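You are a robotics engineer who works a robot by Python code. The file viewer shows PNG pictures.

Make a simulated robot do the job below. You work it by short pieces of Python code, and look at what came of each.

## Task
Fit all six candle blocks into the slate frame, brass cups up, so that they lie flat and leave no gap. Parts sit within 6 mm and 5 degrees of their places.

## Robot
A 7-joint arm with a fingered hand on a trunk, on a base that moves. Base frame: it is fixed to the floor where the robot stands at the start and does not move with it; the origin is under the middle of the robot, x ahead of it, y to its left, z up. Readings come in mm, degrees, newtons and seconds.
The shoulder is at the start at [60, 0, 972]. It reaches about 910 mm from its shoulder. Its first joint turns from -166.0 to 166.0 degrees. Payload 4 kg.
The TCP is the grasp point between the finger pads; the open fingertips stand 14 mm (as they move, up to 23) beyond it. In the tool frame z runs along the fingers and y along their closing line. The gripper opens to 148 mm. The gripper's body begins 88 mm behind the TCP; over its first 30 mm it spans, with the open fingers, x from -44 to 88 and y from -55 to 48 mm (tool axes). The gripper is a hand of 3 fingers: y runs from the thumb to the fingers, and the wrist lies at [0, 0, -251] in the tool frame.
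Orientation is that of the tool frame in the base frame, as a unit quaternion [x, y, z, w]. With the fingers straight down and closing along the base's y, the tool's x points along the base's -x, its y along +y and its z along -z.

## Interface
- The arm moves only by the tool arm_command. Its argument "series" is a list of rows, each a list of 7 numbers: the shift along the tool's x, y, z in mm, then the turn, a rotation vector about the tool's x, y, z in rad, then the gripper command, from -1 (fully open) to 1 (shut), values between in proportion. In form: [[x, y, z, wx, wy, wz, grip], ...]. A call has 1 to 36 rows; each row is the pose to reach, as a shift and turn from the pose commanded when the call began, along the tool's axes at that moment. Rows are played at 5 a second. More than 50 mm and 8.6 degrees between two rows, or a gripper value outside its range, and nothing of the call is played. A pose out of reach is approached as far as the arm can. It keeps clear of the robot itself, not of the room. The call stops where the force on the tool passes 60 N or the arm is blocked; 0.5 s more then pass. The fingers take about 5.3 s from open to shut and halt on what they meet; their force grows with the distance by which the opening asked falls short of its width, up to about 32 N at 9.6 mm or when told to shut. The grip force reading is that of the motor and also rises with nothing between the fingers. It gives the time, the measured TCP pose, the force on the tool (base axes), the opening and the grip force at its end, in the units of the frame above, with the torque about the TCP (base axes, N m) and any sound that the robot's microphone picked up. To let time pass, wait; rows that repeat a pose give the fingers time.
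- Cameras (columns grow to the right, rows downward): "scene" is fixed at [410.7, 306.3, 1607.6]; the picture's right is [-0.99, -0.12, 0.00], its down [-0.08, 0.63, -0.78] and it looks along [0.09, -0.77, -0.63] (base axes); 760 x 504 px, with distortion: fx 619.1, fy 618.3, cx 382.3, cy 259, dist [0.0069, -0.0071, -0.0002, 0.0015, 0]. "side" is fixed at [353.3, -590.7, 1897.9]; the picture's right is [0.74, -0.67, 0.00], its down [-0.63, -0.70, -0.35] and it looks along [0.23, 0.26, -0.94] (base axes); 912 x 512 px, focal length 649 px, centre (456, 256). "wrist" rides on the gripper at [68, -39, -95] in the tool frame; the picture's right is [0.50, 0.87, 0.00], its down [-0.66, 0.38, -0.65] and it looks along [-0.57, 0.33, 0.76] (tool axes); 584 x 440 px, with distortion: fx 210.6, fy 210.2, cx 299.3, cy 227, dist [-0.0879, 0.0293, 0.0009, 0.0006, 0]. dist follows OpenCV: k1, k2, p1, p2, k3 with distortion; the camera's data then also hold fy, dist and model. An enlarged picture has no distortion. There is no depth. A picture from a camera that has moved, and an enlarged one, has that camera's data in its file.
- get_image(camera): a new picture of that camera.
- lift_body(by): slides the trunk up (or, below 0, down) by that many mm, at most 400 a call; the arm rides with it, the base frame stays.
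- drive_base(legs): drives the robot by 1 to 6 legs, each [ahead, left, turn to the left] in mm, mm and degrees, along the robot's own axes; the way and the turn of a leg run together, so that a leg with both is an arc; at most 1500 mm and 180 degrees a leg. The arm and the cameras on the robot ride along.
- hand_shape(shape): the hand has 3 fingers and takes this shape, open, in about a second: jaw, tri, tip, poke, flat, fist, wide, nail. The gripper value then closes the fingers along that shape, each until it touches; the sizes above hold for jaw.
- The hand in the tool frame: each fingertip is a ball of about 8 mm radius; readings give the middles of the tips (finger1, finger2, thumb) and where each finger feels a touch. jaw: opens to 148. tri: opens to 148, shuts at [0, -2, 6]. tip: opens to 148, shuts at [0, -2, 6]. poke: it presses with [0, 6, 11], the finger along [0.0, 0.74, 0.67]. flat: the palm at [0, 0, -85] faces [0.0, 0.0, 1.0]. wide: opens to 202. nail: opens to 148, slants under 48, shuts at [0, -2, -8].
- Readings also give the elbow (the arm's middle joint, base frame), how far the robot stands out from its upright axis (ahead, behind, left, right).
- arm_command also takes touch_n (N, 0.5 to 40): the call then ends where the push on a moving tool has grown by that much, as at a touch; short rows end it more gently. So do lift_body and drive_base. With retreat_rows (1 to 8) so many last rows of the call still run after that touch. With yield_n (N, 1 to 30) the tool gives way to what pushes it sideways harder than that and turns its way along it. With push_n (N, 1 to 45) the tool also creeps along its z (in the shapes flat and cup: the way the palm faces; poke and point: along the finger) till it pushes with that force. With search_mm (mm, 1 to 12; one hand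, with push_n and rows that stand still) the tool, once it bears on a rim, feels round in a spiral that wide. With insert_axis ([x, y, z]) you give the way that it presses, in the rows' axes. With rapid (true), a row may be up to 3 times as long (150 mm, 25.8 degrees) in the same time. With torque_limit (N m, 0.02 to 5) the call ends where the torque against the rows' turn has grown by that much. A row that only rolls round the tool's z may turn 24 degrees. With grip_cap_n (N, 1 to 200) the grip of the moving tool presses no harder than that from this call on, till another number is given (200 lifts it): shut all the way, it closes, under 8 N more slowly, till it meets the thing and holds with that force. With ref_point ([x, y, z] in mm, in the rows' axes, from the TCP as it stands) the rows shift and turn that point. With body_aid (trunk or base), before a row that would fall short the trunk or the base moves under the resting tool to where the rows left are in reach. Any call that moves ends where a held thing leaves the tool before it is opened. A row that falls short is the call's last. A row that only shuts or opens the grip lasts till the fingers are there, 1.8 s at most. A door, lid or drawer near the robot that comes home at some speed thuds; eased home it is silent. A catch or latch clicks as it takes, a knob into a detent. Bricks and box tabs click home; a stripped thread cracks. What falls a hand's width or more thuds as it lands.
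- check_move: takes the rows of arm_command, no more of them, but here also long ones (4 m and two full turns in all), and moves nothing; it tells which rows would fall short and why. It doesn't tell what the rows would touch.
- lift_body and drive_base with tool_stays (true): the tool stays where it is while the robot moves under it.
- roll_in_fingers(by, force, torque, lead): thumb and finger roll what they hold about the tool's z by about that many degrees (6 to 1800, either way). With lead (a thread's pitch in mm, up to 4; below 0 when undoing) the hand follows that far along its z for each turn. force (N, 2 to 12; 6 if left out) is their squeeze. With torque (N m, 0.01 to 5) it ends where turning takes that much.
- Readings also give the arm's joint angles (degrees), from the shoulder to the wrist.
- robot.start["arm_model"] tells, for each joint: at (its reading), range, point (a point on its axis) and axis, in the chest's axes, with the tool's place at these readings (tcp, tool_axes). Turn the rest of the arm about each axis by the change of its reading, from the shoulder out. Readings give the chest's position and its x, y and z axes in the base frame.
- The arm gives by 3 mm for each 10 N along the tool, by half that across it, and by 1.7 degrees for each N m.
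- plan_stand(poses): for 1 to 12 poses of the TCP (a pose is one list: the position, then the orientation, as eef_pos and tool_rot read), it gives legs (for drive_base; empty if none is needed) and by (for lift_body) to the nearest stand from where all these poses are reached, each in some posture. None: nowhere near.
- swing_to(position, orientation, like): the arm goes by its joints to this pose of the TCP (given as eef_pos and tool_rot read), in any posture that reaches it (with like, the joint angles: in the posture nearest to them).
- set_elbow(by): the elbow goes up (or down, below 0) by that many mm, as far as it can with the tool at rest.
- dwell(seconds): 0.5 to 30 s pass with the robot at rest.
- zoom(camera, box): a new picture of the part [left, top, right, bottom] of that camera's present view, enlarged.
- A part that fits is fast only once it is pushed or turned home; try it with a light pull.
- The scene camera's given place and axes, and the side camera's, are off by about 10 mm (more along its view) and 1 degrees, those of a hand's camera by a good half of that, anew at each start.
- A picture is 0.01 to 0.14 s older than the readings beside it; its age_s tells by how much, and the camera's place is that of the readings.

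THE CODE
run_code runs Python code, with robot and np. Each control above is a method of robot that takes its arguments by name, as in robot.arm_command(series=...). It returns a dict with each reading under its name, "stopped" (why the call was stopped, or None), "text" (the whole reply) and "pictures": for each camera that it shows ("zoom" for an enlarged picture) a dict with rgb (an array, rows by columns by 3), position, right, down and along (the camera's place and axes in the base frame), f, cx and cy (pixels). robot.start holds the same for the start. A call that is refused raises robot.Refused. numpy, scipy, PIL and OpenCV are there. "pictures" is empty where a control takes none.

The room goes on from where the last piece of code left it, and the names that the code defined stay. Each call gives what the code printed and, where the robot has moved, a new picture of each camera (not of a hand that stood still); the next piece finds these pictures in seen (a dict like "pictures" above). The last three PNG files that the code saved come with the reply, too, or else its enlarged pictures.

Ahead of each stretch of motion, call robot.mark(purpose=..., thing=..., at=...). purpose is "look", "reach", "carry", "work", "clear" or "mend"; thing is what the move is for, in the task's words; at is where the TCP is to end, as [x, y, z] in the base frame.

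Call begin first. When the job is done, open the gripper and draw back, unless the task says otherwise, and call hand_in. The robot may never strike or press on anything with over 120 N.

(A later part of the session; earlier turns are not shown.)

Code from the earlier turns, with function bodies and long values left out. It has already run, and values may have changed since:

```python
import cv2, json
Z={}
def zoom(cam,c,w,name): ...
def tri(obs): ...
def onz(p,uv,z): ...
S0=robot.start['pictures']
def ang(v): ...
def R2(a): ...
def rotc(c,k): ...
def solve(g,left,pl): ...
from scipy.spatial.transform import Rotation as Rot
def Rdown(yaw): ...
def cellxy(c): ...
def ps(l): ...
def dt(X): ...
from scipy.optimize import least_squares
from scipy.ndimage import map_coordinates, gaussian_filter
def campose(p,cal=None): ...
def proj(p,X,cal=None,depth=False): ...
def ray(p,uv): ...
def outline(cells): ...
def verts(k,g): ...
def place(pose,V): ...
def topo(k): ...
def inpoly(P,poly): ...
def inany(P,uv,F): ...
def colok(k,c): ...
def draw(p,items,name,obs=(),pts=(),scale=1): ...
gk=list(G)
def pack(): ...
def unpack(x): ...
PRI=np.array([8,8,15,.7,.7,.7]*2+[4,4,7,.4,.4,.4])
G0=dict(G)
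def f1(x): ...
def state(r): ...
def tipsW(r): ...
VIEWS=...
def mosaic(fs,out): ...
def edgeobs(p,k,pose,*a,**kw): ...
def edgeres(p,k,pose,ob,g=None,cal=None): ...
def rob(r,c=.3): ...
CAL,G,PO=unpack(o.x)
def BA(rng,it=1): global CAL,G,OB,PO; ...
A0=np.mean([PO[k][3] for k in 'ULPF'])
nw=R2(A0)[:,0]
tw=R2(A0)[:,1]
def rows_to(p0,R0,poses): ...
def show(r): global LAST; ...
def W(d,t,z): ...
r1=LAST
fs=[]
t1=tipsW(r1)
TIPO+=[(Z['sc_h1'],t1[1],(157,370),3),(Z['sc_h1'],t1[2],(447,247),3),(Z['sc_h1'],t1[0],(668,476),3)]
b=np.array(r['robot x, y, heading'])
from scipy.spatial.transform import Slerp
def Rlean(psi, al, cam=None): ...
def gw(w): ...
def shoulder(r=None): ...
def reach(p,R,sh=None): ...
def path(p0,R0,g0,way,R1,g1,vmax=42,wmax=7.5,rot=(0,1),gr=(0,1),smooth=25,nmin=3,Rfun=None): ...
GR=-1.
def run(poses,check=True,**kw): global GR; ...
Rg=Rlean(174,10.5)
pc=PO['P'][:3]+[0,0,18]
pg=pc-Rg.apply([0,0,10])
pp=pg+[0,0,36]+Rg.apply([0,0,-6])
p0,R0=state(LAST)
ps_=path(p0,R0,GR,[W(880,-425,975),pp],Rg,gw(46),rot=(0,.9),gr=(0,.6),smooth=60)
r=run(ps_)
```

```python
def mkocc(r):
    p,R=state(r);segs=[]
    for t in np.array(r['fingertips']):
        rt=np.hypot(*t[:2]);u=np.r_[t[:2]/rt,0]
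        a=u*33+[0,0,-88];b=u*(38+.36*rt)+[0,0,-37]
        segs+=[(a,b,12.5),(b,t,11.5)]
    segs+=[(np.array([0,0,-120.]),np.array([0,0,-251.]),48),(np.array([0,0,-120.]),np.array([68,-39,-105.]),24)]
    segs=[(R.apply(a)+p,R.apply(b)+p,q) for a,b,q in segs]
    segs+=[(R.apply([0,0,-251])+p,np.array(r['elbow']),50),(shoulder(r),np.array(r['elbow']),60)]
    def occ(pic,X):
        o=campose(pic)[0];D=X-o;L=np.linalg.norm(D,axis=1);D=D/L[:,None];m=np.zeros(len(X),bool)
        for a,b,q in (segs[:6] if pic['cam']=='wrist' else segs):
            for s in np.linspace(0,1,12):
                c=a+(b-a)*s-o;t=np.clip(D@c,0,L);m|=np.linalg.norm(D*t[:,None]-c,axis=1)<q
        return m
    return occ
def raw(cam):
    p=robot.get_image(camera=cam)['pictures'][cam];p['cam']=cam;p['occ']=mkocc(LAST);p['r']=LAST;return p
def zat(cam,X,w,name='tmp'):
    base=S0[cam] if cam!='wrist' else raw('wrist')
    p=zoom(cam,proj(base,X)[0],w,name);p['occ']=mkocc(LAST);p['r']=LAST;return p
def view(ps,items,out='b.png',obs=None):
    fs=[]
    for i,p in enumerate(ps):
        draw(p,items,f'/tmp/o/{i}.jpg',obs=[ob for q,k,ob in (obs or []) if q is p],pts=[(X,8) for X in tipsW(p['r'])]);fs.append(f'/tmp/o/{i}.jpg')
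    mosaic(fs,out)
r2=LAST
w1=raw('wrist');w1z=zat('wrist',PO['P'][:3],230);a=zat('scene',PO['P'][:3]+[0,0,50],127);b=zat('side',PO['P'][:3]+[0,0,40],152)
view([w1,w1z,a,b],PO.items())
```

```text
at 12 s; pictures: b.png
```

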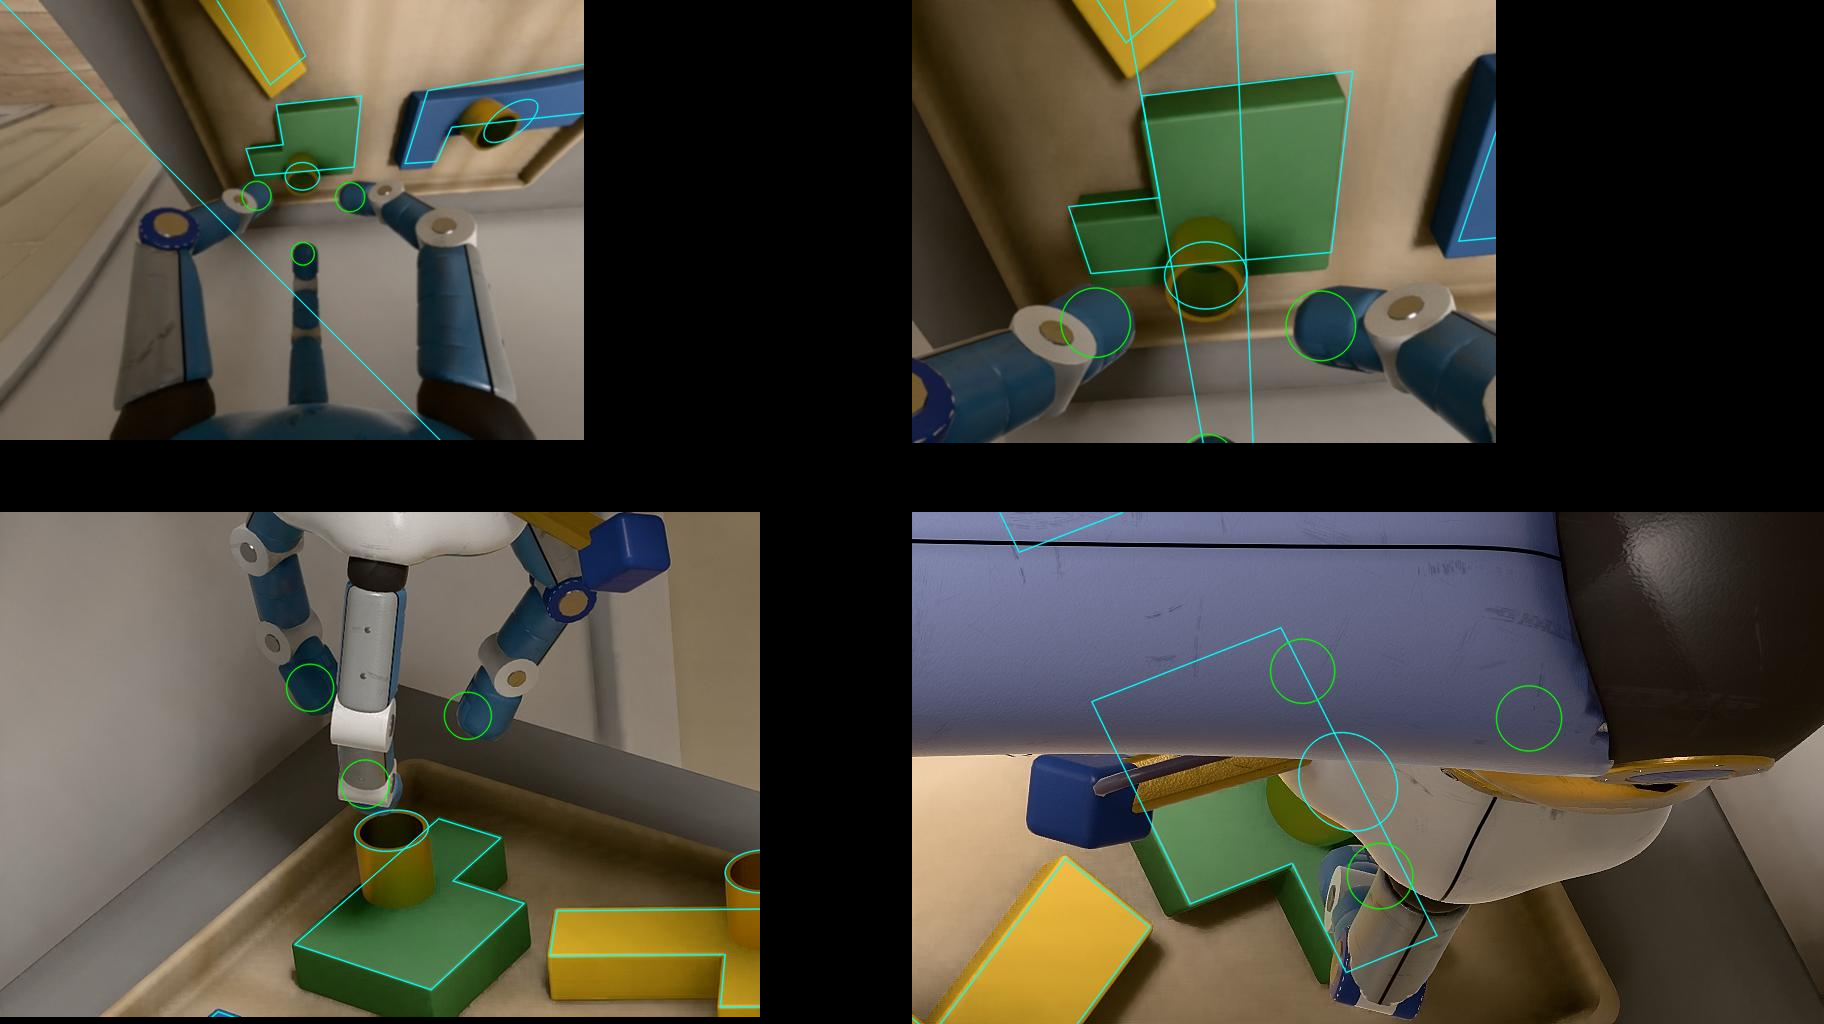

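```python
NOI={}
def campose(p,cal=None):
    cal=cal or CAL;c=cal[p['cam']]
    if p['cam']=='wrist' and 'r' in p:
        key=p.get('key',p['r']['t']);c=c+cal.get(key,NOI.get(key,0))
    if '_R' not in p:
        R=np.array([p['right'],p['down'],p['along']],float).T
        u,_,vt=np.linalg.svd(R);p['_R']=u@vt
    R=p['_R']
    return np.array(p['position'],float)+R@c[:3],R@cv2.Rodrigues(np.radians(c[3:6]))[0]
Z['wr2']['r']=robot.start;Z['wr2']['occ']=mkocc(robot.start);Z['wr3']['r']=r1;Z['wr3']['occ']=mkocc(r1);Z['wr3']['sg']=5
NS=np.array([.8,.8,.8,.15,.15,.15]);PTS=[]
def BA(rng,it=1,verbose=True):
    global CAL,G,PO,OB,NOI
    for _ in range(it):
        OB=[]
        for p,ks in VIEWS:
            for k in ks:
                if p['cam']!='wrist':
                    if ('ob',k) not in p: p['ob',k]=edgeobs(p,k,PO[k],1.0,step=4.,occ=p.get('occ'))
                    OB.append((p,k,p['ob',k]))
                else: OB.append((p,k,edgeobs(p,k,PO[k],rng,step=3.,occ=p.get('occ'))))
        OB=[o for o in OB if o[2] is not None]
        keys=sorted({p['r']['t'] for p,_ in VIEWS if p['cam']=='wrist'});n0=len(pack())
        def f(x):
            cal,g,po=unpack(x);r=[x[:18]/PRI,(x[18:28]-[G0[k] for k in gk])/5,(x[n0:].reshape(-1,6)/NS).ravel()]
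            for i,key in enumerate(keys): cal[key]=x[n0+6*i:n0+6*i+6]
            for p,k,ob in OB: r.append(rob(edgeres(p,k,po[k],ob,g,cal))/p.get('sg',.6))
            for p,X,uv,sg in TIPO: r.append((proj(p,X,cal)[0]-uv)/sg)
            for p,k,V,uv in PTS: r.append((proj(p,place(po[k],V[None]),cal)[0]-uv)/2)
            return np.concatenate(r)
        o=least_squares(f,np.r_[pack(),np.concatenate([NOI.get(k,np.zeros(6)) for k in keys])],x_scale='jac',max_nfev=25);CAL,G,PO=unpack(o.x)
        for i,key in enumerate(keys): NOI[key]=o.x[n0+6*i:n0+6*i+6]
    if verbose:
        print(CAL,{k:round(float(v),2) for k,v in G.items()},NOI);[print(k,v) for k,v in PO.items()]
        print([(p['cam'],k,len(ob),round(float(np.median(abs(edgeres(p,k,PO[k],ob)))),2)) for p,k,ob in OB])
        print([(proj(p,X)[0]-uv).round(1).tolist() for p,X,uv,sg in TIPO])
t2=tipsW(r2);w1t={**w1z,'key':'none'}
TIPO+=[(a,t2[1],(313,178),4),(a,t2[2],(481,204),4),(w1t,t2[2],(189,324),5),(w1t,t2[0],(416,326),5),({**w1,'key':'none'},t2[1],(305,255),2)]
pt=G['pitch']
PTS=[(w1z,'P',np.array([0,0,24.]),(293,288)),(w1z,'P',np.array([-1.5*pt+1,1.5*pt-1,0]),(432,97)),(w1z,'P',np.array([-1.5*pt+1,-.5*pt+1,0]),(232,122)),(w1z,'P',np.array([.5*pt-1,1.5*pt-1,0]),(416,267)),(w1,'L',np.array([0,0,24.]),(497,131))]
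VIEWS.append((Z['wr3'],['F','P','L','fr']))
BA(2.5,verbose=False);PTS=[]
VIEWS+=[(w1z,'P'),(w1,'LN')]
BA(2.5,verbose=False);BA(1.2)
view([w1,w1z,a,b],[(k,PO[k]) for k in 'PLN'],obs=OB)
```

```text
{'scene': array([-5.11, -5.16,  0.68, -0.53, -0.34,  0.41]), 'side': array([ 3.07,  0.88,  0.25, -0.28,  0.3 , -0.36]), 'wrist': array([-3.8 , -2.65,  1.08,  0.22, -0.16,  0.12])} {'pitch': 30.02, 'gap': 0.63, 'h': 19.68, 'cr': 12.72, 'ch': 24.25, 'fx': 75.54, 'fy': 90.54, 'fw': 11.8, 'fh': 19.67, 'fd': 11.3} {0.0: array([ 0.08,  0.12,  0.05, -0.05,  0.01, -0.04]), 2.6: array([ 0.01, -0.04, -0.02,  0.  ,  0.  , -0.02]), 11.6: array([-0.41, -0.35, -0.82,  0.09, -0.06,  0.05])}
U [ 584.35 -507.    864.02  -20.99    0.      0.  ]
Y [ 688.34 -547.31  864.02   14.98    0.      0.  ]
L [ 779.05 -597.94  864.02  -21.01    0.      0.  ]
P [ 760.44 -730.12  864.02  -21.01    0.      0.  ]
F [ 518.32 -636.96  864.02  -21.06    0.      0.  ]
N [ 628.17 -719.8   864.02    7.14    0.      0.  ]
fr [ 881.07 -319.86  858.84  -13.24    0.      0.  ]
[('side', 'U', 93, 0.05), ('side', 'Y', 125, 0.04), ('side', 'L', 103, 0.05), ('side', 'P', 102, 0.05), ('side', 'F', 129, 0.05), ('side', 'N', 123, 0.08), ('scene', 'U', 100, 0.07), ('scene', 'Y', 108, 0.06), ('scene', 'L', 121, 0.03), ('scene', 'P', 88, 0.05), ('scene', 'F', 110, 0.03), ('scene', 'N', 115, 0.05), ('side', 'fr', 225, 0.03), ('scene', 'fr', 286, 0.04), ('wrist', 'F', 114, 0.29), ('wrist', 'P', 99, 0.16), ('wrist', 'F', 58, 0.59), ('wrist', 'P', 104, 0.37), ('wrist', 'L', 67, 0.51), ('wrist', 'fr', 235, 0.39), ('wrist', 'P', 108, 0.06), ('wrist', 'L', 21, 0.17), ('wrist', 'N', 5, 0.12)]
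[[-2.4, -0.3], [-2.0, -3.1], [2.3, -5.6], [4.2, 1.1], [0.8, 1.4], [0.0, -0.5], [2.4, -0.6], [-1.4, 2.9], [-1.3, 0.9], [7.8, -2.3], [-3.1, -0.5], [-0.5, 0.4], [-4.5, 1.1], [-1.1, -1.4]]
at 12 s; pictures: b.png
```

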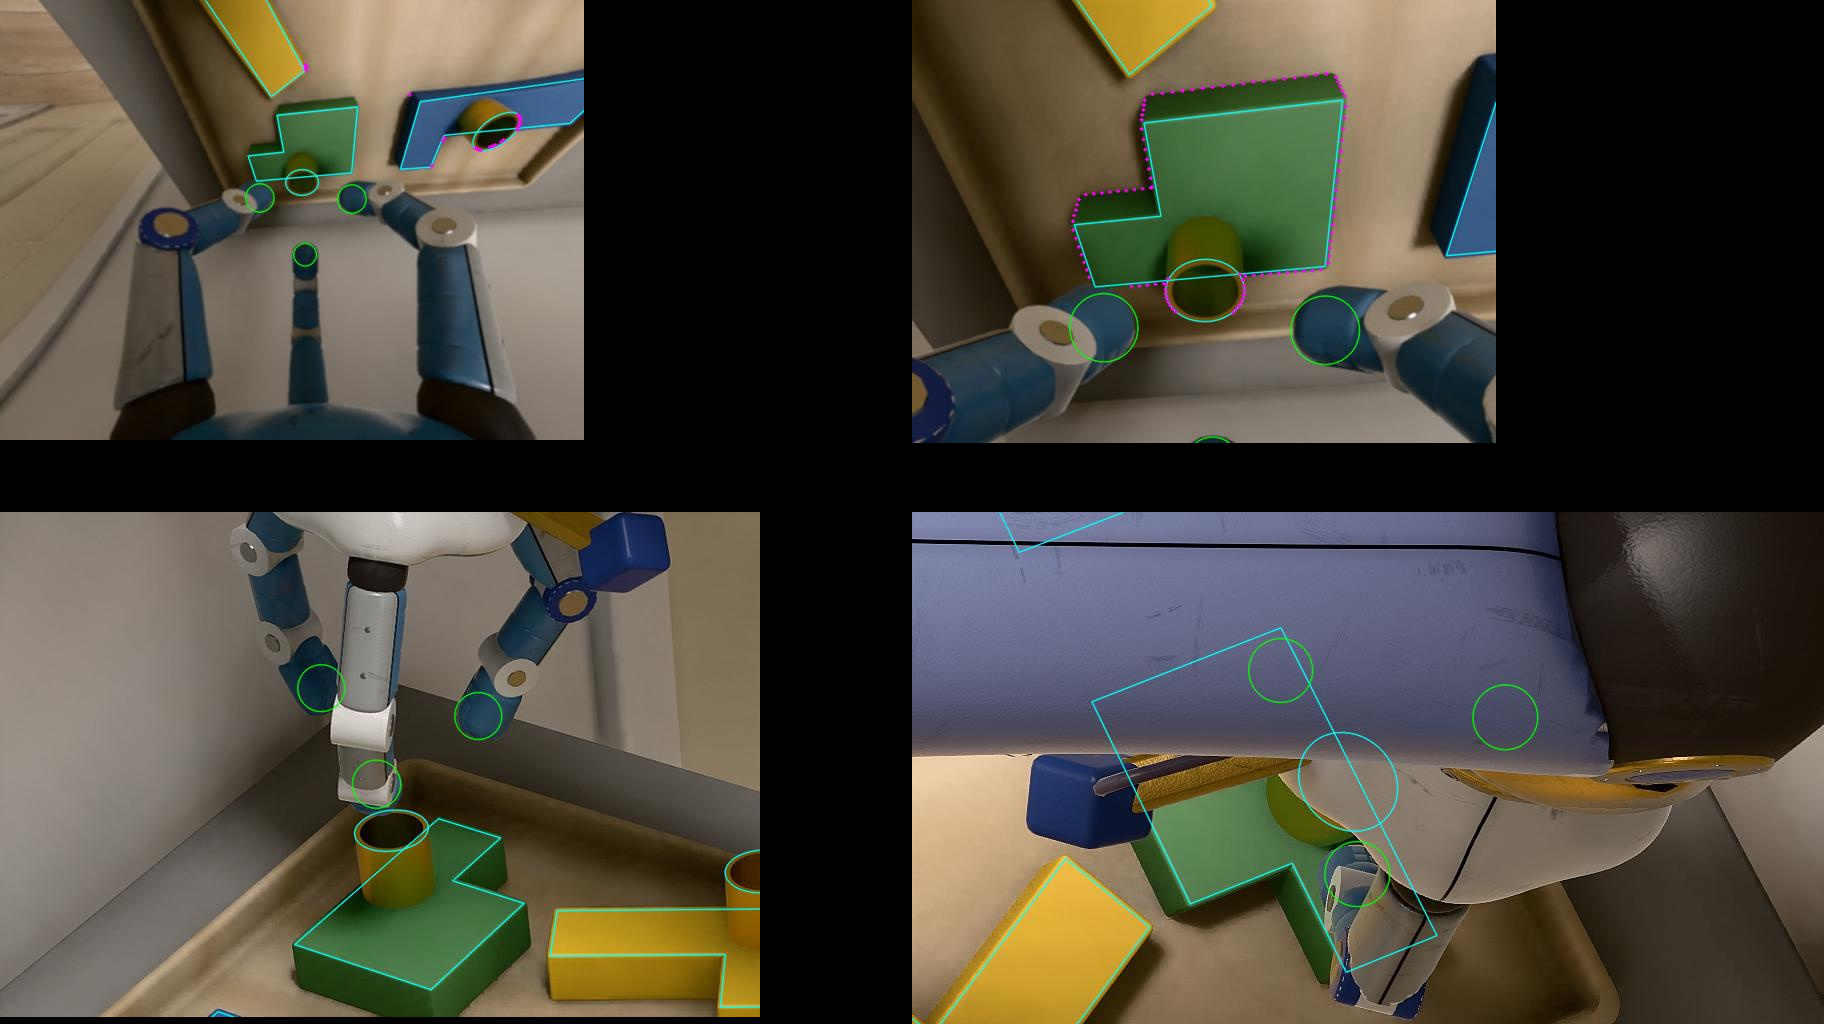

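```python
VIEWS=VIEWS[:-1]
def wfull():
    p=zoom('wrist',(292,220),584,'tmp');p['occ']=mkocc(LAST);p['r']=LAST;return p
wf=wfull();VIEWS.append((wf,'LN'));BA(1.5,verbose=False);print(PO['P'],G['pitch'],CAL['wrist'])
def grasp_pose(k,R,h=17.): return PO[k][:3]+[0,0,h]-R.apply([0,0,6])
Rg=Rlean(174,11.5);pg=grasp_pose('P',Rg);print(pg,reach(pg,Rg))
p0,R0=state(LAST)
ps_=path(p0,R0,GR,[pg+[0,0,22],pg],Rg,gw(40),vmax=18,smooth=12)
ps_+=[(pg,Rg,GR if 0 else gw(40)),(pg,Rg,1.),(pg,Rg,1.)]
robot.mark(purpose='reach',thing='green candle block',at=pg.tolist())
r=run(ps_,grip_cap_n=14);print(r['text'])
```

```text
[ 760.48 -730.26  863.95  -20.99    0.      0.  ] 30.03445624422121 [-3.68 -2.75  1.08  0.2  -0.19  0.09]
[ 759.41 -729.72  886.83] 650.5483632967223
{'stopped': None, 't': 15.2, 'eef_pos': [757.5, -731.6, 885.1], 'tool_rot': [0.477, 0.873, 0.002, 0.097], 'force': [0.1, 0.2, -0.6], 'mean force': [-0.03, 0.1, -0.07], 'torque': [0.01, 0.04, -0.01], 'width': 0.0, 'gripper_force': 3.0, 'fingertips': [[6.0, 4.0, 6.7], [-6.8, 5.6, 6.3], [0.4, -6.3, 7.2]], 'joint angles': [-5.0, 78.3, -42.0, 34.2, 44.9, 65.1, -72.4], "joints allow a turn about the tool's z of": [250.0, -100.0], 'robot x, y, heading': [77.2, -387.4, -20.9], 'chest position': [79.9, -388.9, 1140.6]}
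t: 15.2
eef_pos: [757.5, -731.6, 885.1]
tool_rot: [0.477, 0.873, 0.002, 0.097]
force: [0.1, 0.2, -0.6]
mean force: [-0.03, 0.1, -0.07]
torque: [0.01, 0.04, -0.01]
width: 0.0
gripper_force: 3.0
shape: jaw
fingertips: [[6.0, 4.0, 6.7], [-6.8, 5.6, 6.3], [0.4, -6.3, 7.2]]
joint angles: [-5.0, 78.3, -42.0, 34.2, 44.9, 65.1, -72.4]
elbow: [448.8, -528.4, 1181.8]
joints allow a turn about the tool's z of: [250.0, -100.0]
trunk travel left (down, up): [-577.0, 13.0]
robot x, y, heading: [77.2, -387.4, -20.9]
stands out: [802.0, 347.0, 350.0, 298.0]
chest position: [79.9, -388.9, 1140.6]
chest axes: [[0.933, -0.3597, -0.0002], [0.3597, 0.933, -0.0001], [0.0002, 0.0, 1.0]]
at 15 s; pictures: scene, wrist, side, 131_zoom.png
```

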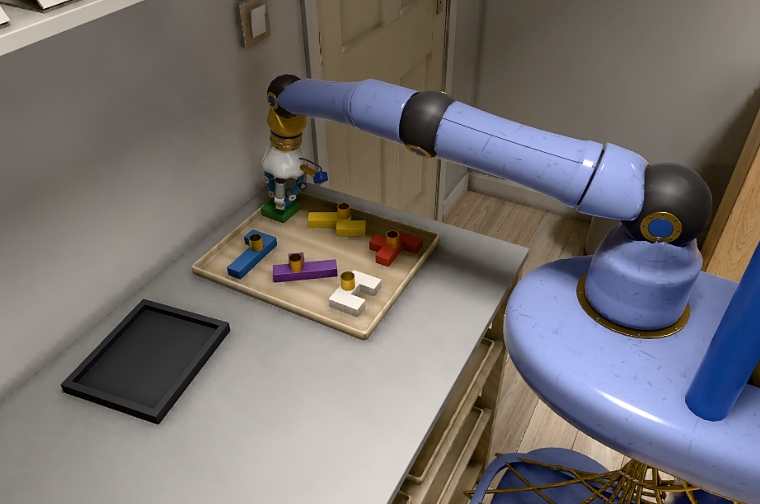

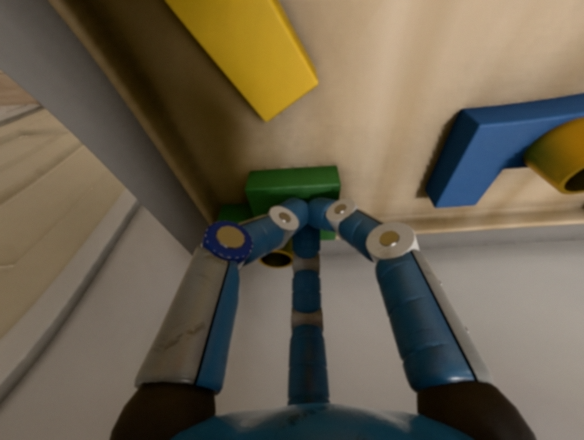

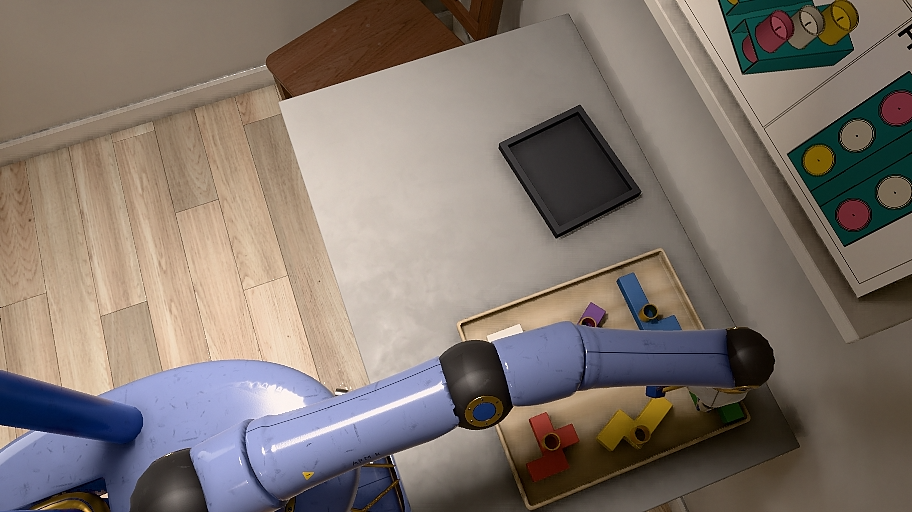

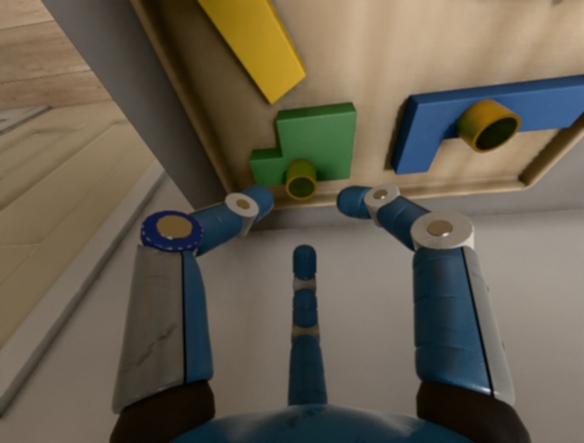

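```python
def fitpose(k,pose,pics,free=(0,1,3),rngs=(4,2,1.2),others=(),sig=None,pts=()):
    pose=np.array(pose,float);free=list(free);p00=pose.copy();sig=np.array(sig or [10,10,10,10,10,10.])
    for rng in rngs:
        obs=[(p,k,edgeobs(p,k,pose,rng,others=others,occ=p.get('occ'))) for p in pics];obs=[o for o in obs if o[2] is not None]
        def f(x):
            q=pose.copy();q[free]=x
            return np.concatenate([rob(edgeres(p,k,q,ob),max(.3,rng/4))/p.get('sg',.6) for p,_,ob in obs]+[(x-p00[free])/sig[free]])
        o=least_squares(f,pose[free]);pose[free]=o.x
    sd=np.sqrt(np.diag(np.linalg.inv(o.jac.T@o.jac)))
    print(k,pose,'sd',sd,[(p['cam'],len(ob),round(float(np.median(abs(edgeres(p,k,pose,ob)))),2)) for p,_,ob in obs])
    return pose,obs
r3=LAST
g=PO['P'].copy();g[:2]+=R2(A0+294)@[27,0]
wf3=wfull();wz=zat('wrist',g[:3],230);a=zat('scene',g[:3]+[0,0,20],127);b=zat('side',g[:3]+[0,0,20],152)
wz['sg']=3
Pn,obs=fitpose('P',g,[a,b,wz],rngs=(8,4,2,1.2));print(dt(Pn[:3])-dt(PO['P'][:3]))
view([wf3,wz,a,b],[('P',Pn),('L',PO['L']),('N',PO['N'])],obs=obs)
```

```text
P [ 749.19 -751.85  863.95  -22.4     0.      0.  ] sd [1.14 0.53 1.79] [('scene', 13, 0.07), ('side', 1, 0.14), ('wrist', 11, 0.37)]
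[ -2.8 -24.2   0. ]
at 15 s; pictures: b.png
```

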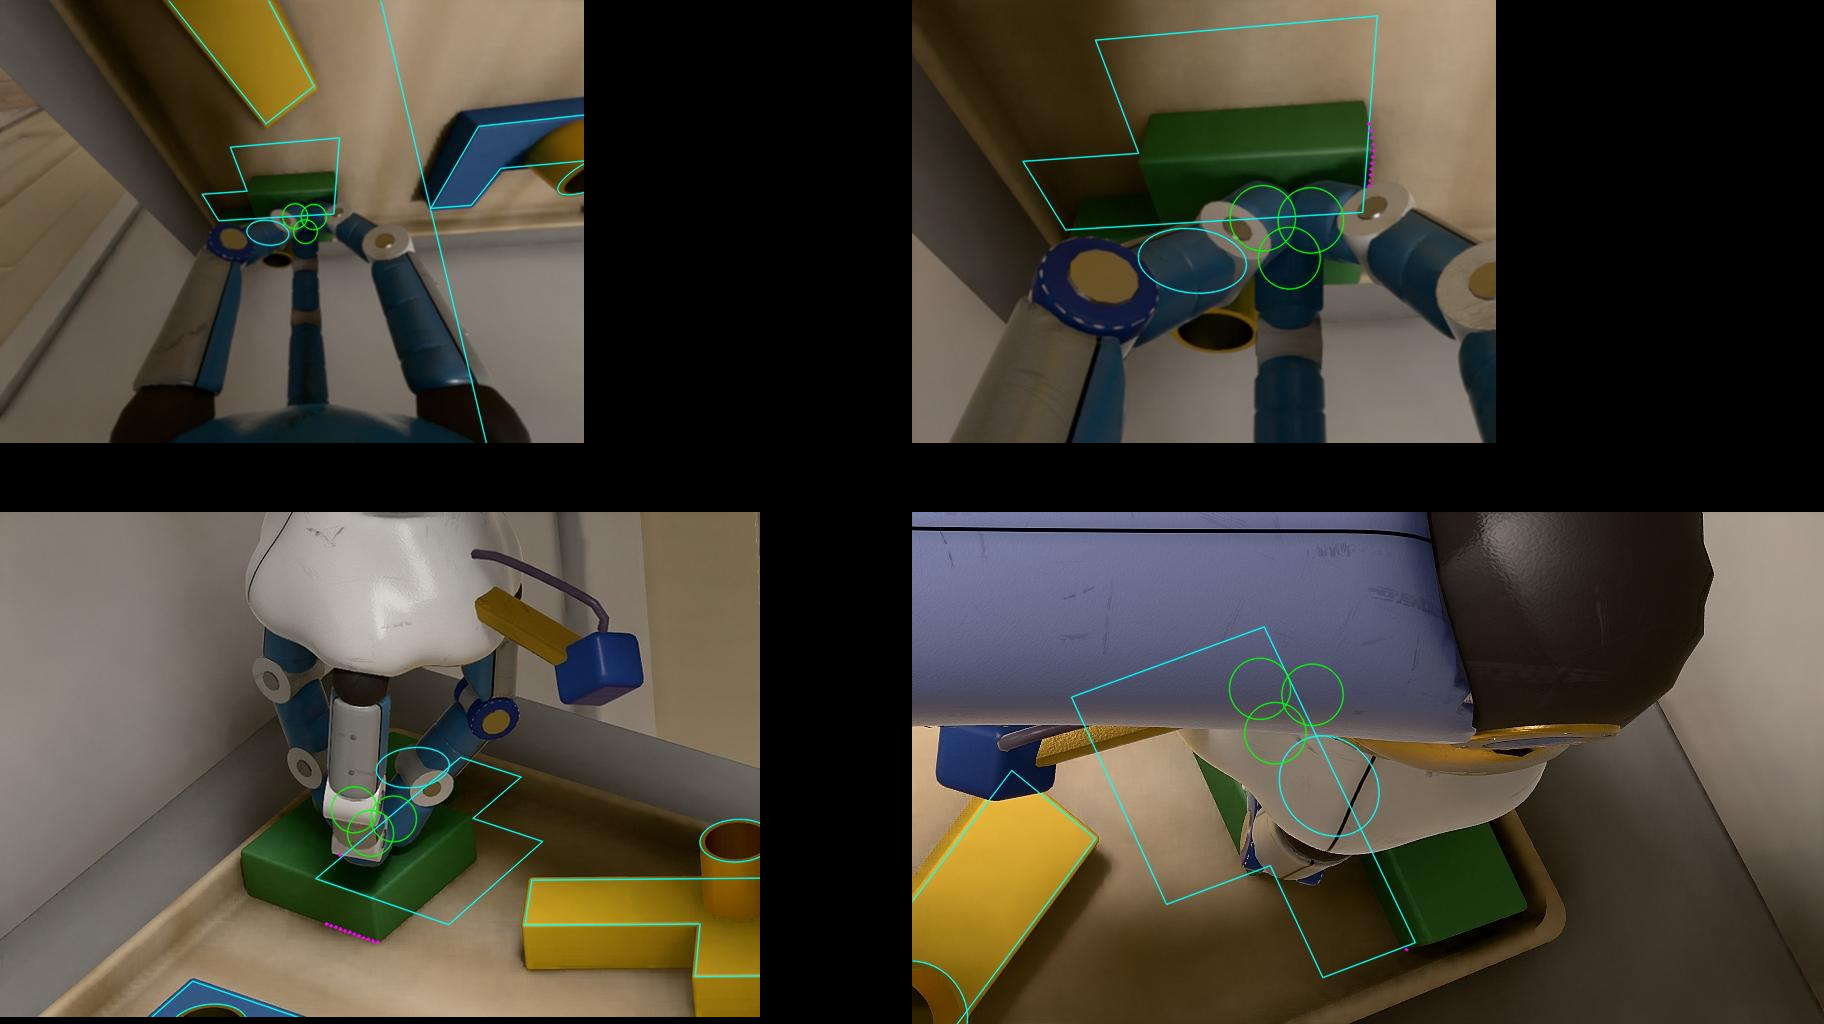

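```python
X=onz(a,(381,394),PO['P'][2]);g=PO['P'].copy();g[:2]=X[:2]-R2(g[3])@[-44,44]
Pn,obs=fitpose('P',g,[a,b,wz],rngs=(4,2,1.2));print(dt(Pn[:3])-dt(PO['P'][:3]),dt(Pn[:3]))
P6,_=fitpose('P',Pn,[a,b,wz],free=range(6),rngs=(1.5,1.2))
view([wf3,wz,a,b],[('P',Pn),('N',PO['N'])],obs=obs)
print([dt(x) for x in tipsW(LAST)])
for uv in[(651,415),(640,405)]: print(dt(onz(b,uv,858)))
```

```text
P [ 778.2  -764.49  863.95  -23.3     0.      0.  ] sd [0.09 0.12 0.19] [('scene', 90, 0.07), ('side', 35, 0.11), ('wrist', 76, 0.85)]
[ 28.82 -25.6    0.  ] [1000.55 -434.68  863.95]
P [ 778.29 -764.76  863.69  -23.35   -0.03   -0.13] sd [0.13 0.19 0.22 0.22 0.27 0.32] [('scene', 90, 0.05), ('side', 35, 0.06), ('wrist', 76, 0.89)]
[array([ 968.31, -404.77,  877.91]), array([ 979.27, -411.03,  880.6 ]), array([ 966.83, -416.4 ,  877.36])]
[1021.5  -487.44  858.  ]
[1020.08 -484.18  858.  ]
at 15 s; pictures: b.png
```

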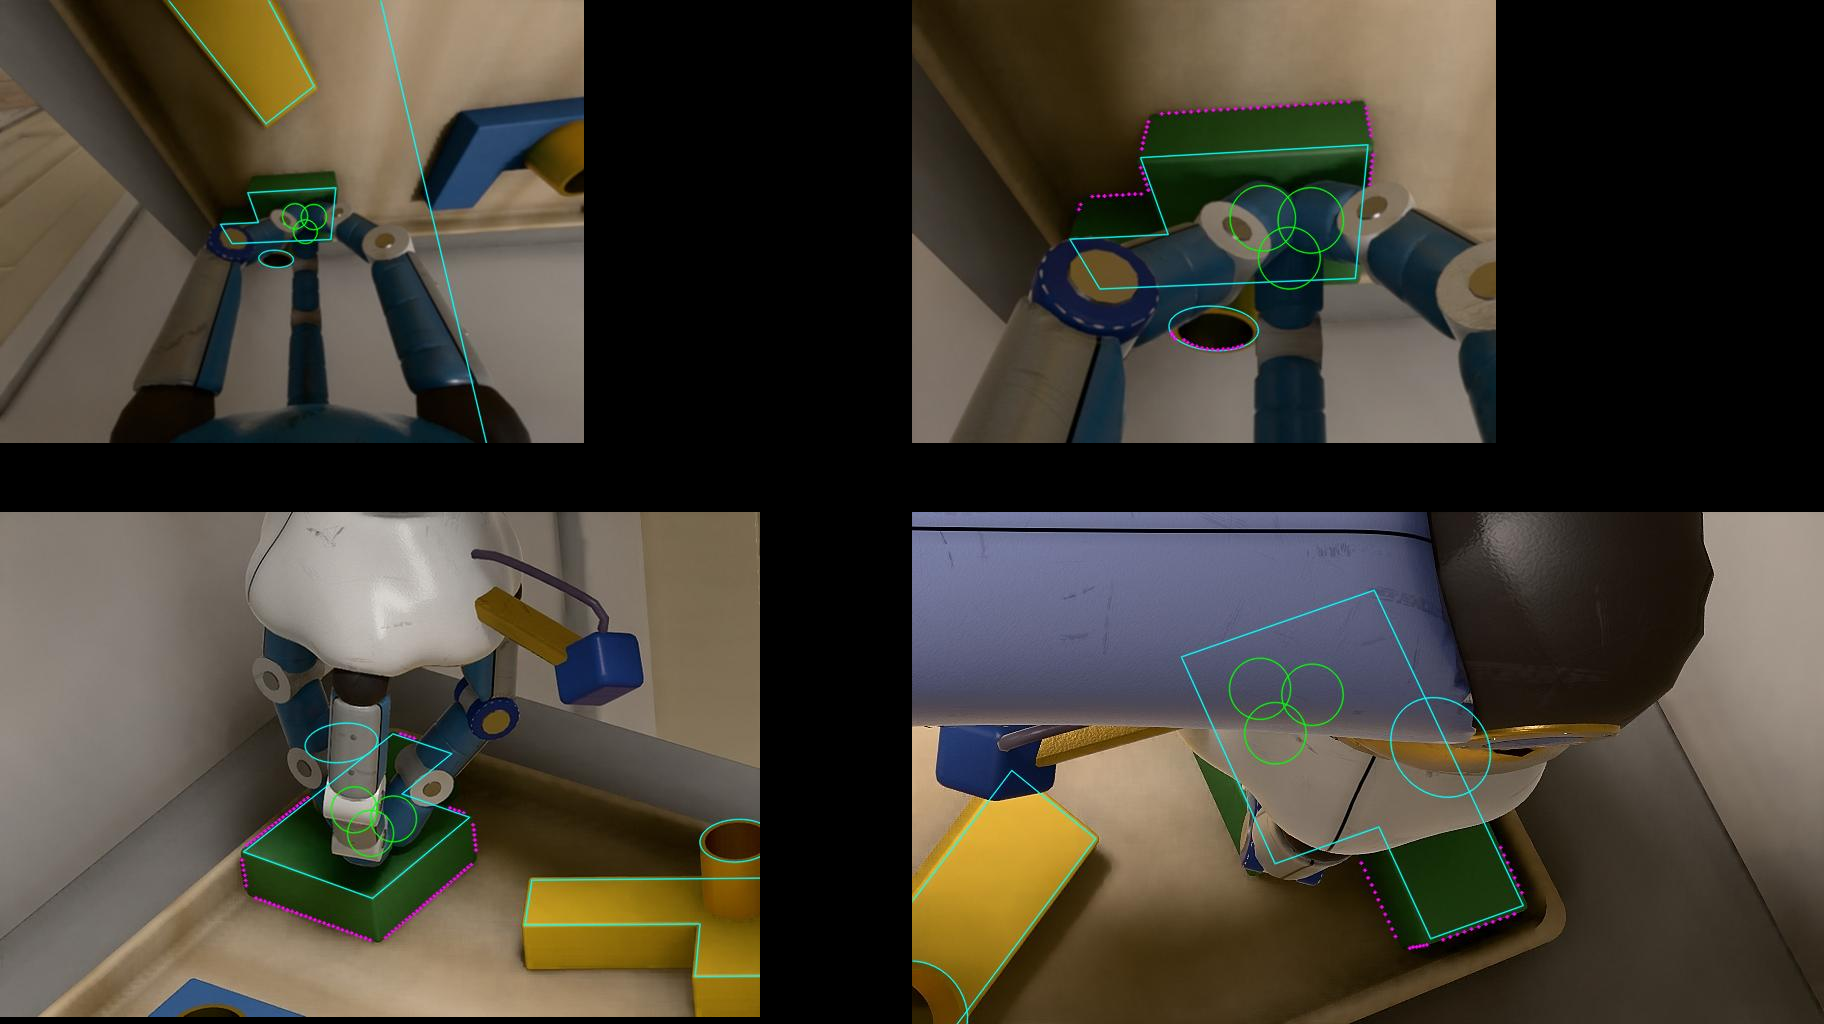

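```python
CUR={k:v.copy() for k,v in PO.items()};CUR['P']=Pn
def truepose(pics,ks,rngs=(3,1.5,1.0),verbose=True):
    r=pics[0]['r'];key=r['t'];NOI.setdefault(key,np.zeros(6))
    for rng in rngs:
        obs=[(p,k,edgeobs(p,k,CUR[k],rng,others=[(j,CUR[j]) for j in CUR if j!=k and j!='fr' and proj(p,place(CUR[j],verts(j,G)),depth=True)[1].min()>20],occ=p['occ'])) for p in pics for k in ks];obs=[o for o in obs if o[2] is not None]
        f=lambda x:np.concatenate([rob(edgeres(p,k,CUR[k],ob,None,{**CAL,key:x}),max(.3,rng/4))/.6 for p,k,ob in obs]+[x/NS])
        NOI[key]=least_squares(f,NOI[key]).x
    p=pics[0];o1,R1=campose(p);o0,R0=campose({**p,'key':'none'});D=Rot.from_matrix(R1@R0.T)
    pm,Rm=state(r);pt=o1+D.apply(pm-o0)
    if verbose: print('noise',NOI[key],'true-read',pt-pm,[(k,len(ob),round(float(np.median(abs(edgeres(p,k,CUR[k],ob)))),2)) for p,k,ob in obs])
    return pt,D*Rm
pt3,Rt3=truepose([wf3,wz],'PN');print(pt3,pg)
for r_,p_ in((r2,wf),(r3,wf3),(r1,Z['wr3']),(robot.start,S0['wrist'])):
    pm,Rm=state(r_);print(Rm.inv().apply(p_['position']-pm),Rm.inv().apply(p_['along'])*100)
```

```text
noise [-0.33 -0.72 -0.63  0.05 -0.03 -0.  ] true-read [-1.07  0.12 -0.26] [('P', 71, 0.19), ('P', 76, 0.09)]
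[ 756.43 -731.48  884.84] [ 759.41 -729.72  886.83]
[ 67.46 -38.12 -96.13] [-56.66  32.62  75.65]
[ 67.41 -37.75 -95.73] [-56.57  32.76  75.68]
[ 67.47 -36.67 -97.65] [-56.46  32.74  75.77]
[ 67.8 -39.7 -95.5] [-56.57  32.7   75.7 ]
at 15 s; pictures: none, as the robot has not moved
```

```python
CT=np.array([67.55,-39.,-95.5]);_al=np.array([-.5657,.3266,.757]);_al/=np.linalg.norm(_al);_ri=np.array([.5,.8660254,0]);RCT=np.array([_ri,np.cross(_al,_ri),_al]).T
def toolpose(p):
    campose(p);R=Rot.from_matrix(p['_R']@RCT.T);return np.array(p['position'])-R.apply(CT),R
def here():
    if 'tp' not in LAST:
        p=LAST['pictures'].get('wrist') or raw('wrist');p['cam']='wrist';LAST['tp']=toolpose(p)
    return LAST['tp']
def show(r):
    global LAST
    LAST=r
    print({k:r[k] for k in r if k in('t','stopped','eef_pos','force','width','gripper_force','fingertips','joint angles') or (k not in robot.start and not k.startswith('joints allow'))})
def run(poses,check=True,**kw):
    global GR
    p0,R0=here();rows=rows_to(p0,R0,poses)
    if check:
        c=robot.check_move(series=rows)['text']
        if not c.startswith('every row'): print('CHECK',c);return None
    r=robot.arm_command(series=rows,**kw);GR=poses[-1][2];show(r)
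    p,R=here();print('err',p-poses[-1][0],np.degrees((R*poses[-1][1].inv()).as_rotvec()),'reach',round(reach(p,R),1))
    return r
Rg=Rlean(172,18.5);pg=CUR['P'][:3]+[0,0,15.5]-Rg.apply([0,0,6]);print(reach(pg,Rg))
p0,R0=here()
ps_=path(p0,R0,GR,[p0+[0,0,30],pg+[0,0,34]],Rg,gw(46),vmax=14,rot=(.2,1),gr=(.05,.3),smooth=15)
ps_+=path(pg+[0,0,34],Rg,gw(46),[pg],Rg,gw(40),vmax=20)
robot.mark(purpose='mend',thing='green candle block',at=pg.tolist())
print(len(ps_));r=run(ps_)
def look(k=None,X=None):
    X=CUR[k][:3] if X is None else X
    return wfull(),zat('wrist',X,260),zat('scene',X+[0,0,8],140),zat('side',X,190)
pics=look('P');Pn,obs=fitpose('P',CUR['P'],pics[2:],rngs=(2,1.2));CUR['P']=Pn
truepose(pics[:2],'PN')
p,R=here();print('tips rel cup',R.apply(np.array(LAST['fingertips']))+p-Pn[:3])
view(pics,[('P',Pn)],obs=obs)
```

```text
652.1022567742766
13
{'stopped': None, 't': 18.2, 'eef_pos': [777.2, -761.6, 885.8], 'force': [-0.2, -0.6, -0.2], 'width': 39.8, 'gripper_force': 0.2, 'fingertips': [[23.7, 14.4, 6.0], [-24.3, 14.3, 5.7], [-0.2, -28.1, 6.0]], 'joint angles': [-3.4, 78.3, -40.2, 35.4, 45.7, 56.2, -73.7]}
err [ 0.98  2.44 -0.08] [ 0.01 -0.31  0.08] reach 650.6
P [ 778.15 -764.15  863.95  -23.24    0.      0.  ] sd [0.11 0.15 0.23] [('scene', 101, 0.06), ('side', 3, 0.6)]
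noise [-1.1  -0.07 -1.19  0.03 -0.04 -0.02] true-read [-1.53 -0.5   0.47] [('P', 116, 0.14), ('P', 118, 0.08)]
tips rel cup [[  1.78  29.5   11.21]
 [ 24.44 -10.59  24.79]
 [-22.26 -12.92  10.9 ]]
at 18 s; pictures: scene, wrist, side, b.png
```

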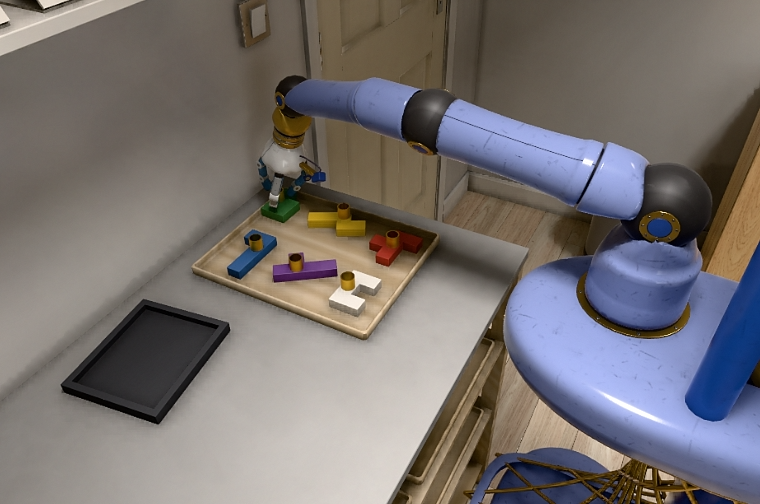

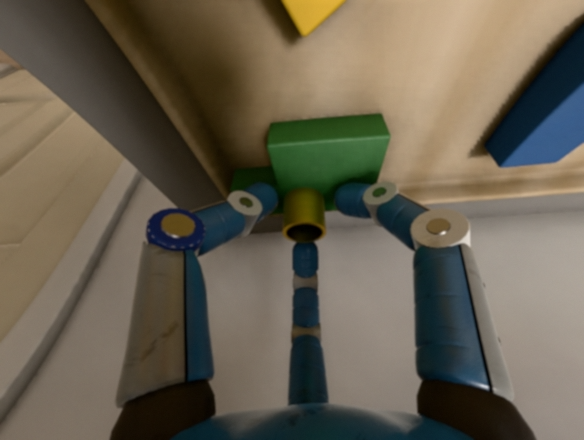

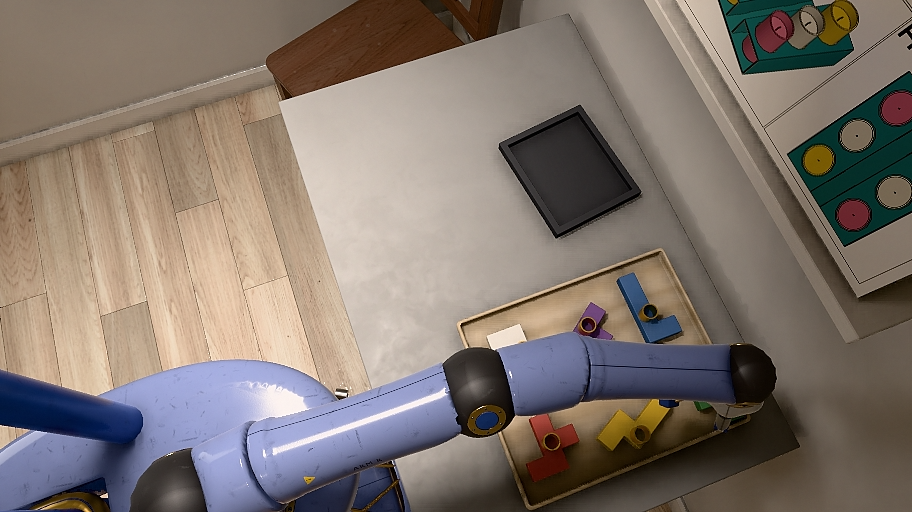

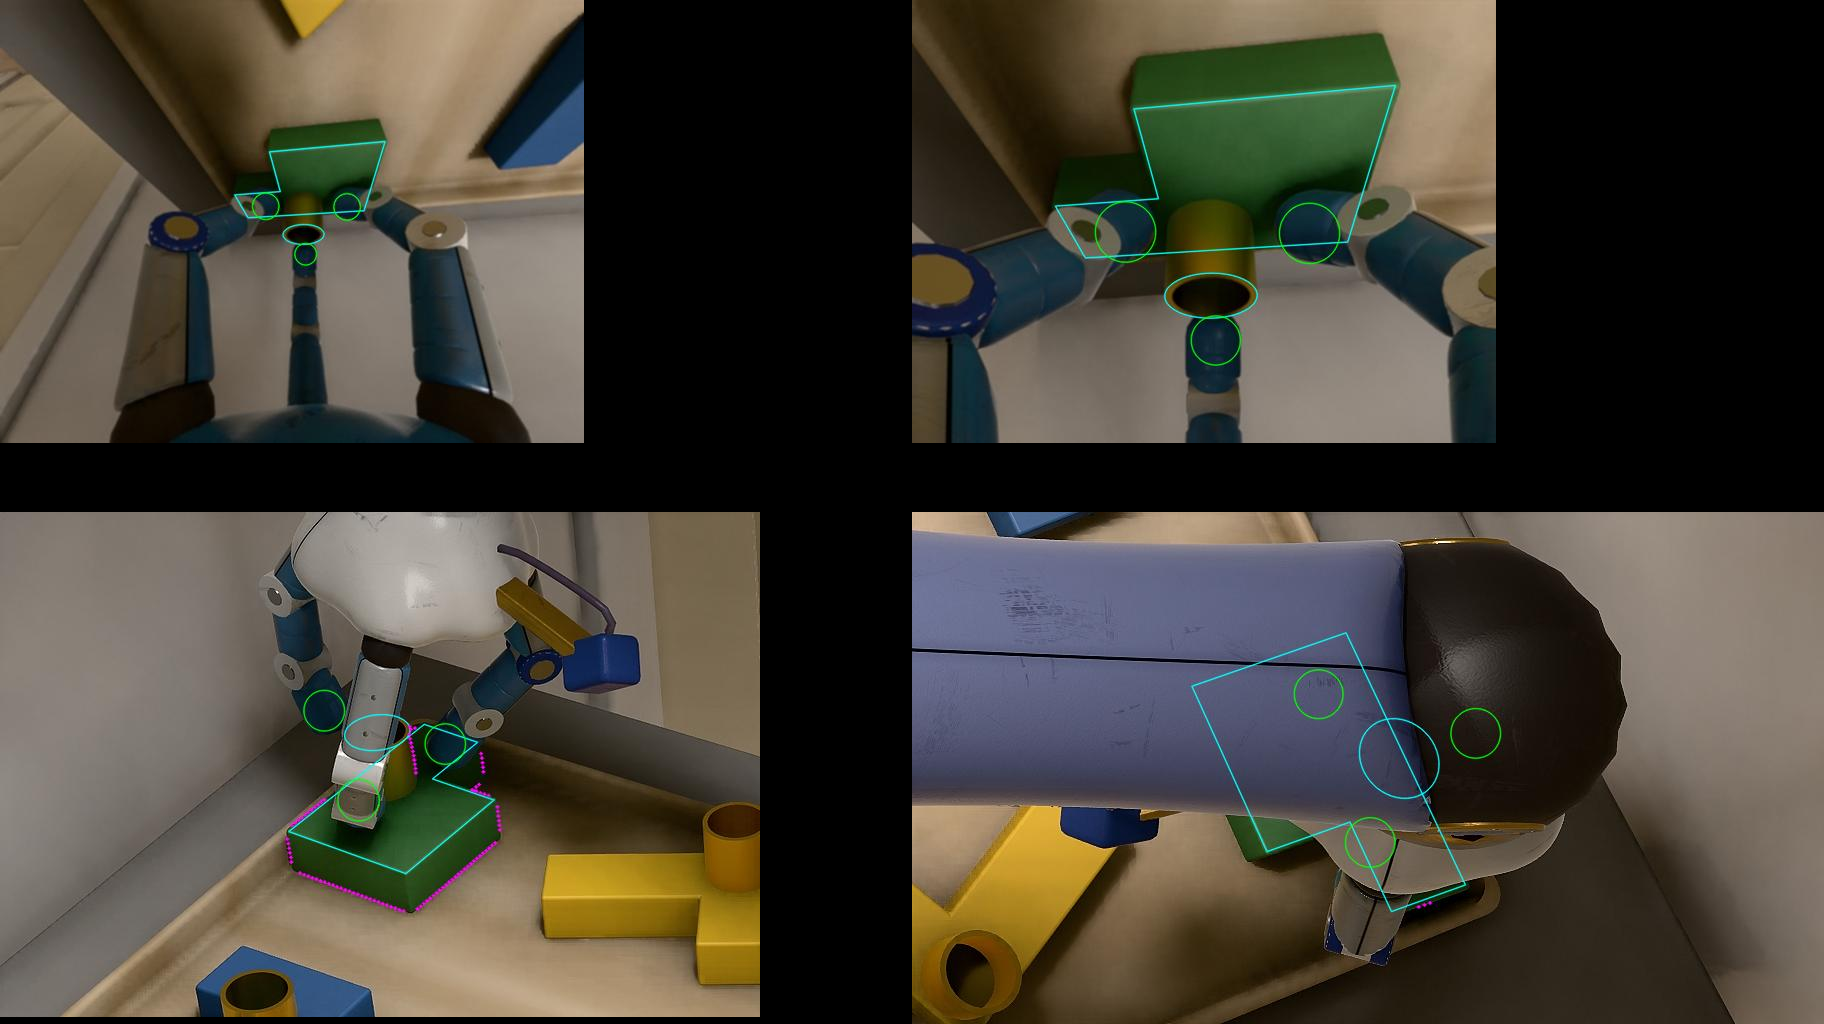

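```python
def locate(pics,ks):
    truepose(pics,ks);p=pics[0]
    o1,R1=campose(p);o0,R0=campose({**p,'key':'none'});D=Rot.from_matrix(R1@R0.T)
    pm,Rm=toolpose(p);p['r']['tp']=(o1+D.apply(pm-o0),D*Rm);return p['r']['tp']
p,R=locate(pics[:2],'P');r4=LAST;pics4=pics
tp_=R.apply(np.array(LAST['fingertips']))+p-Pn[:3];print(tp_,tp_.mean(0))
pg=p-tp_.mean(0)+[0,0,15.5]
r=run([(pg,R,gw(32)),(pg,R,gw(28)),(pg,R,gw(22)),(pg,R,gw(22))],grip_cap_n=5);print(r['text'])
pics=look('P');Pn,obs=fitpose('P',CUR['P'],pics[2:],free=range(6),rngs=(3,2,1.2))
view(pics,[('P',Pn)],obs=obs)
```

```text
noise [-1.1  -0.07 -1.19  0.03 -0.04 -0.02] true-read [-1.53 -0.5   0.47] [('P', 116, 0.15), ('P', 118, 0.08)]
[[  0.25  28.99  11.67]
 [ 22.91 -11.09  25.24]
 [-23.8  -13.42  11.4 ]] [-0.21  1.5  16.1 ]
{'stopped': None, 't': 20.5, 'eef_pos': [776.9, -765.1, 884.2], 'force': [-1.5, 0.3, -0.2], 'mean force': [0.07, -0.19, 0.22], 'width': 27.5, 'gripper_force': 4.7, 'fingertips': [[16.8, 9.1, 5.0], [-16.4, 10.3, 6.0], [0.8, -20.2, 5.4]], 'touch': [[11.2, 5.9, 5.3], [-11.1, 6.5, 3.2], [1.9, -13.1, 4.5]], 'joint angles': [-2.9, 78.8, -40.3, 34.2, 45.6, 56.6, -73.3]}
err [ 2.01 -1.39 -0.43] [-0.12  0.01  0.19] reach 652.9
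t: 20.5
eef_pos: [776.9, -765.1, 884.2]
tool_rot: [0.485, 0.859, 0.003, 0.163]
force: [-1.5, 0.3, -0.2]
mean force: [0.07, -0.19, 0.22]
torque: [0.02, -0.02, 0.03]
width: 27.5
gripper_force: 4.7
shape: jaw
fingertips: [[16.8, 9.1, 5.0], [-16.4, 10.3, 6.0], [0.8, -20.2, 5.4]]
touch: [[11.2, 5.9, 5.3], [-11.1, 6.5, 3.2], [1.9, -13.1, 4.5]]
joint angles: [-2.9, 78.8, -40.3, 34.2, 45.6, 56.6, -73.3]
elbow: [449.0, -536.4, 1180.1]
joints allow a turn about the tool's z of: [250.0, -100.0]
trunk travel left (down, up): [-577.0, 13.0]
robot x, y, heading: [77.2, -387.4, -20.9]
stands out: [835.0, 347.0, 350.0, 298.0]
chest position: [79.9, -388.9, 1140.6]
chest axes: [[0.933, -0.3598, -0.0002], [0.3598, 0.933, 0.0], [0.0002, 0.0, 1.0]]
P [ 777.1  -763.22  864.61  -23.7    -0.     -0.17] sd [0.91 2.81 1.99 0.29 0.45 0.33] [('scene', 96, 0.03)]
at 20 s; pictures: scene, wrist, side, b.png
```

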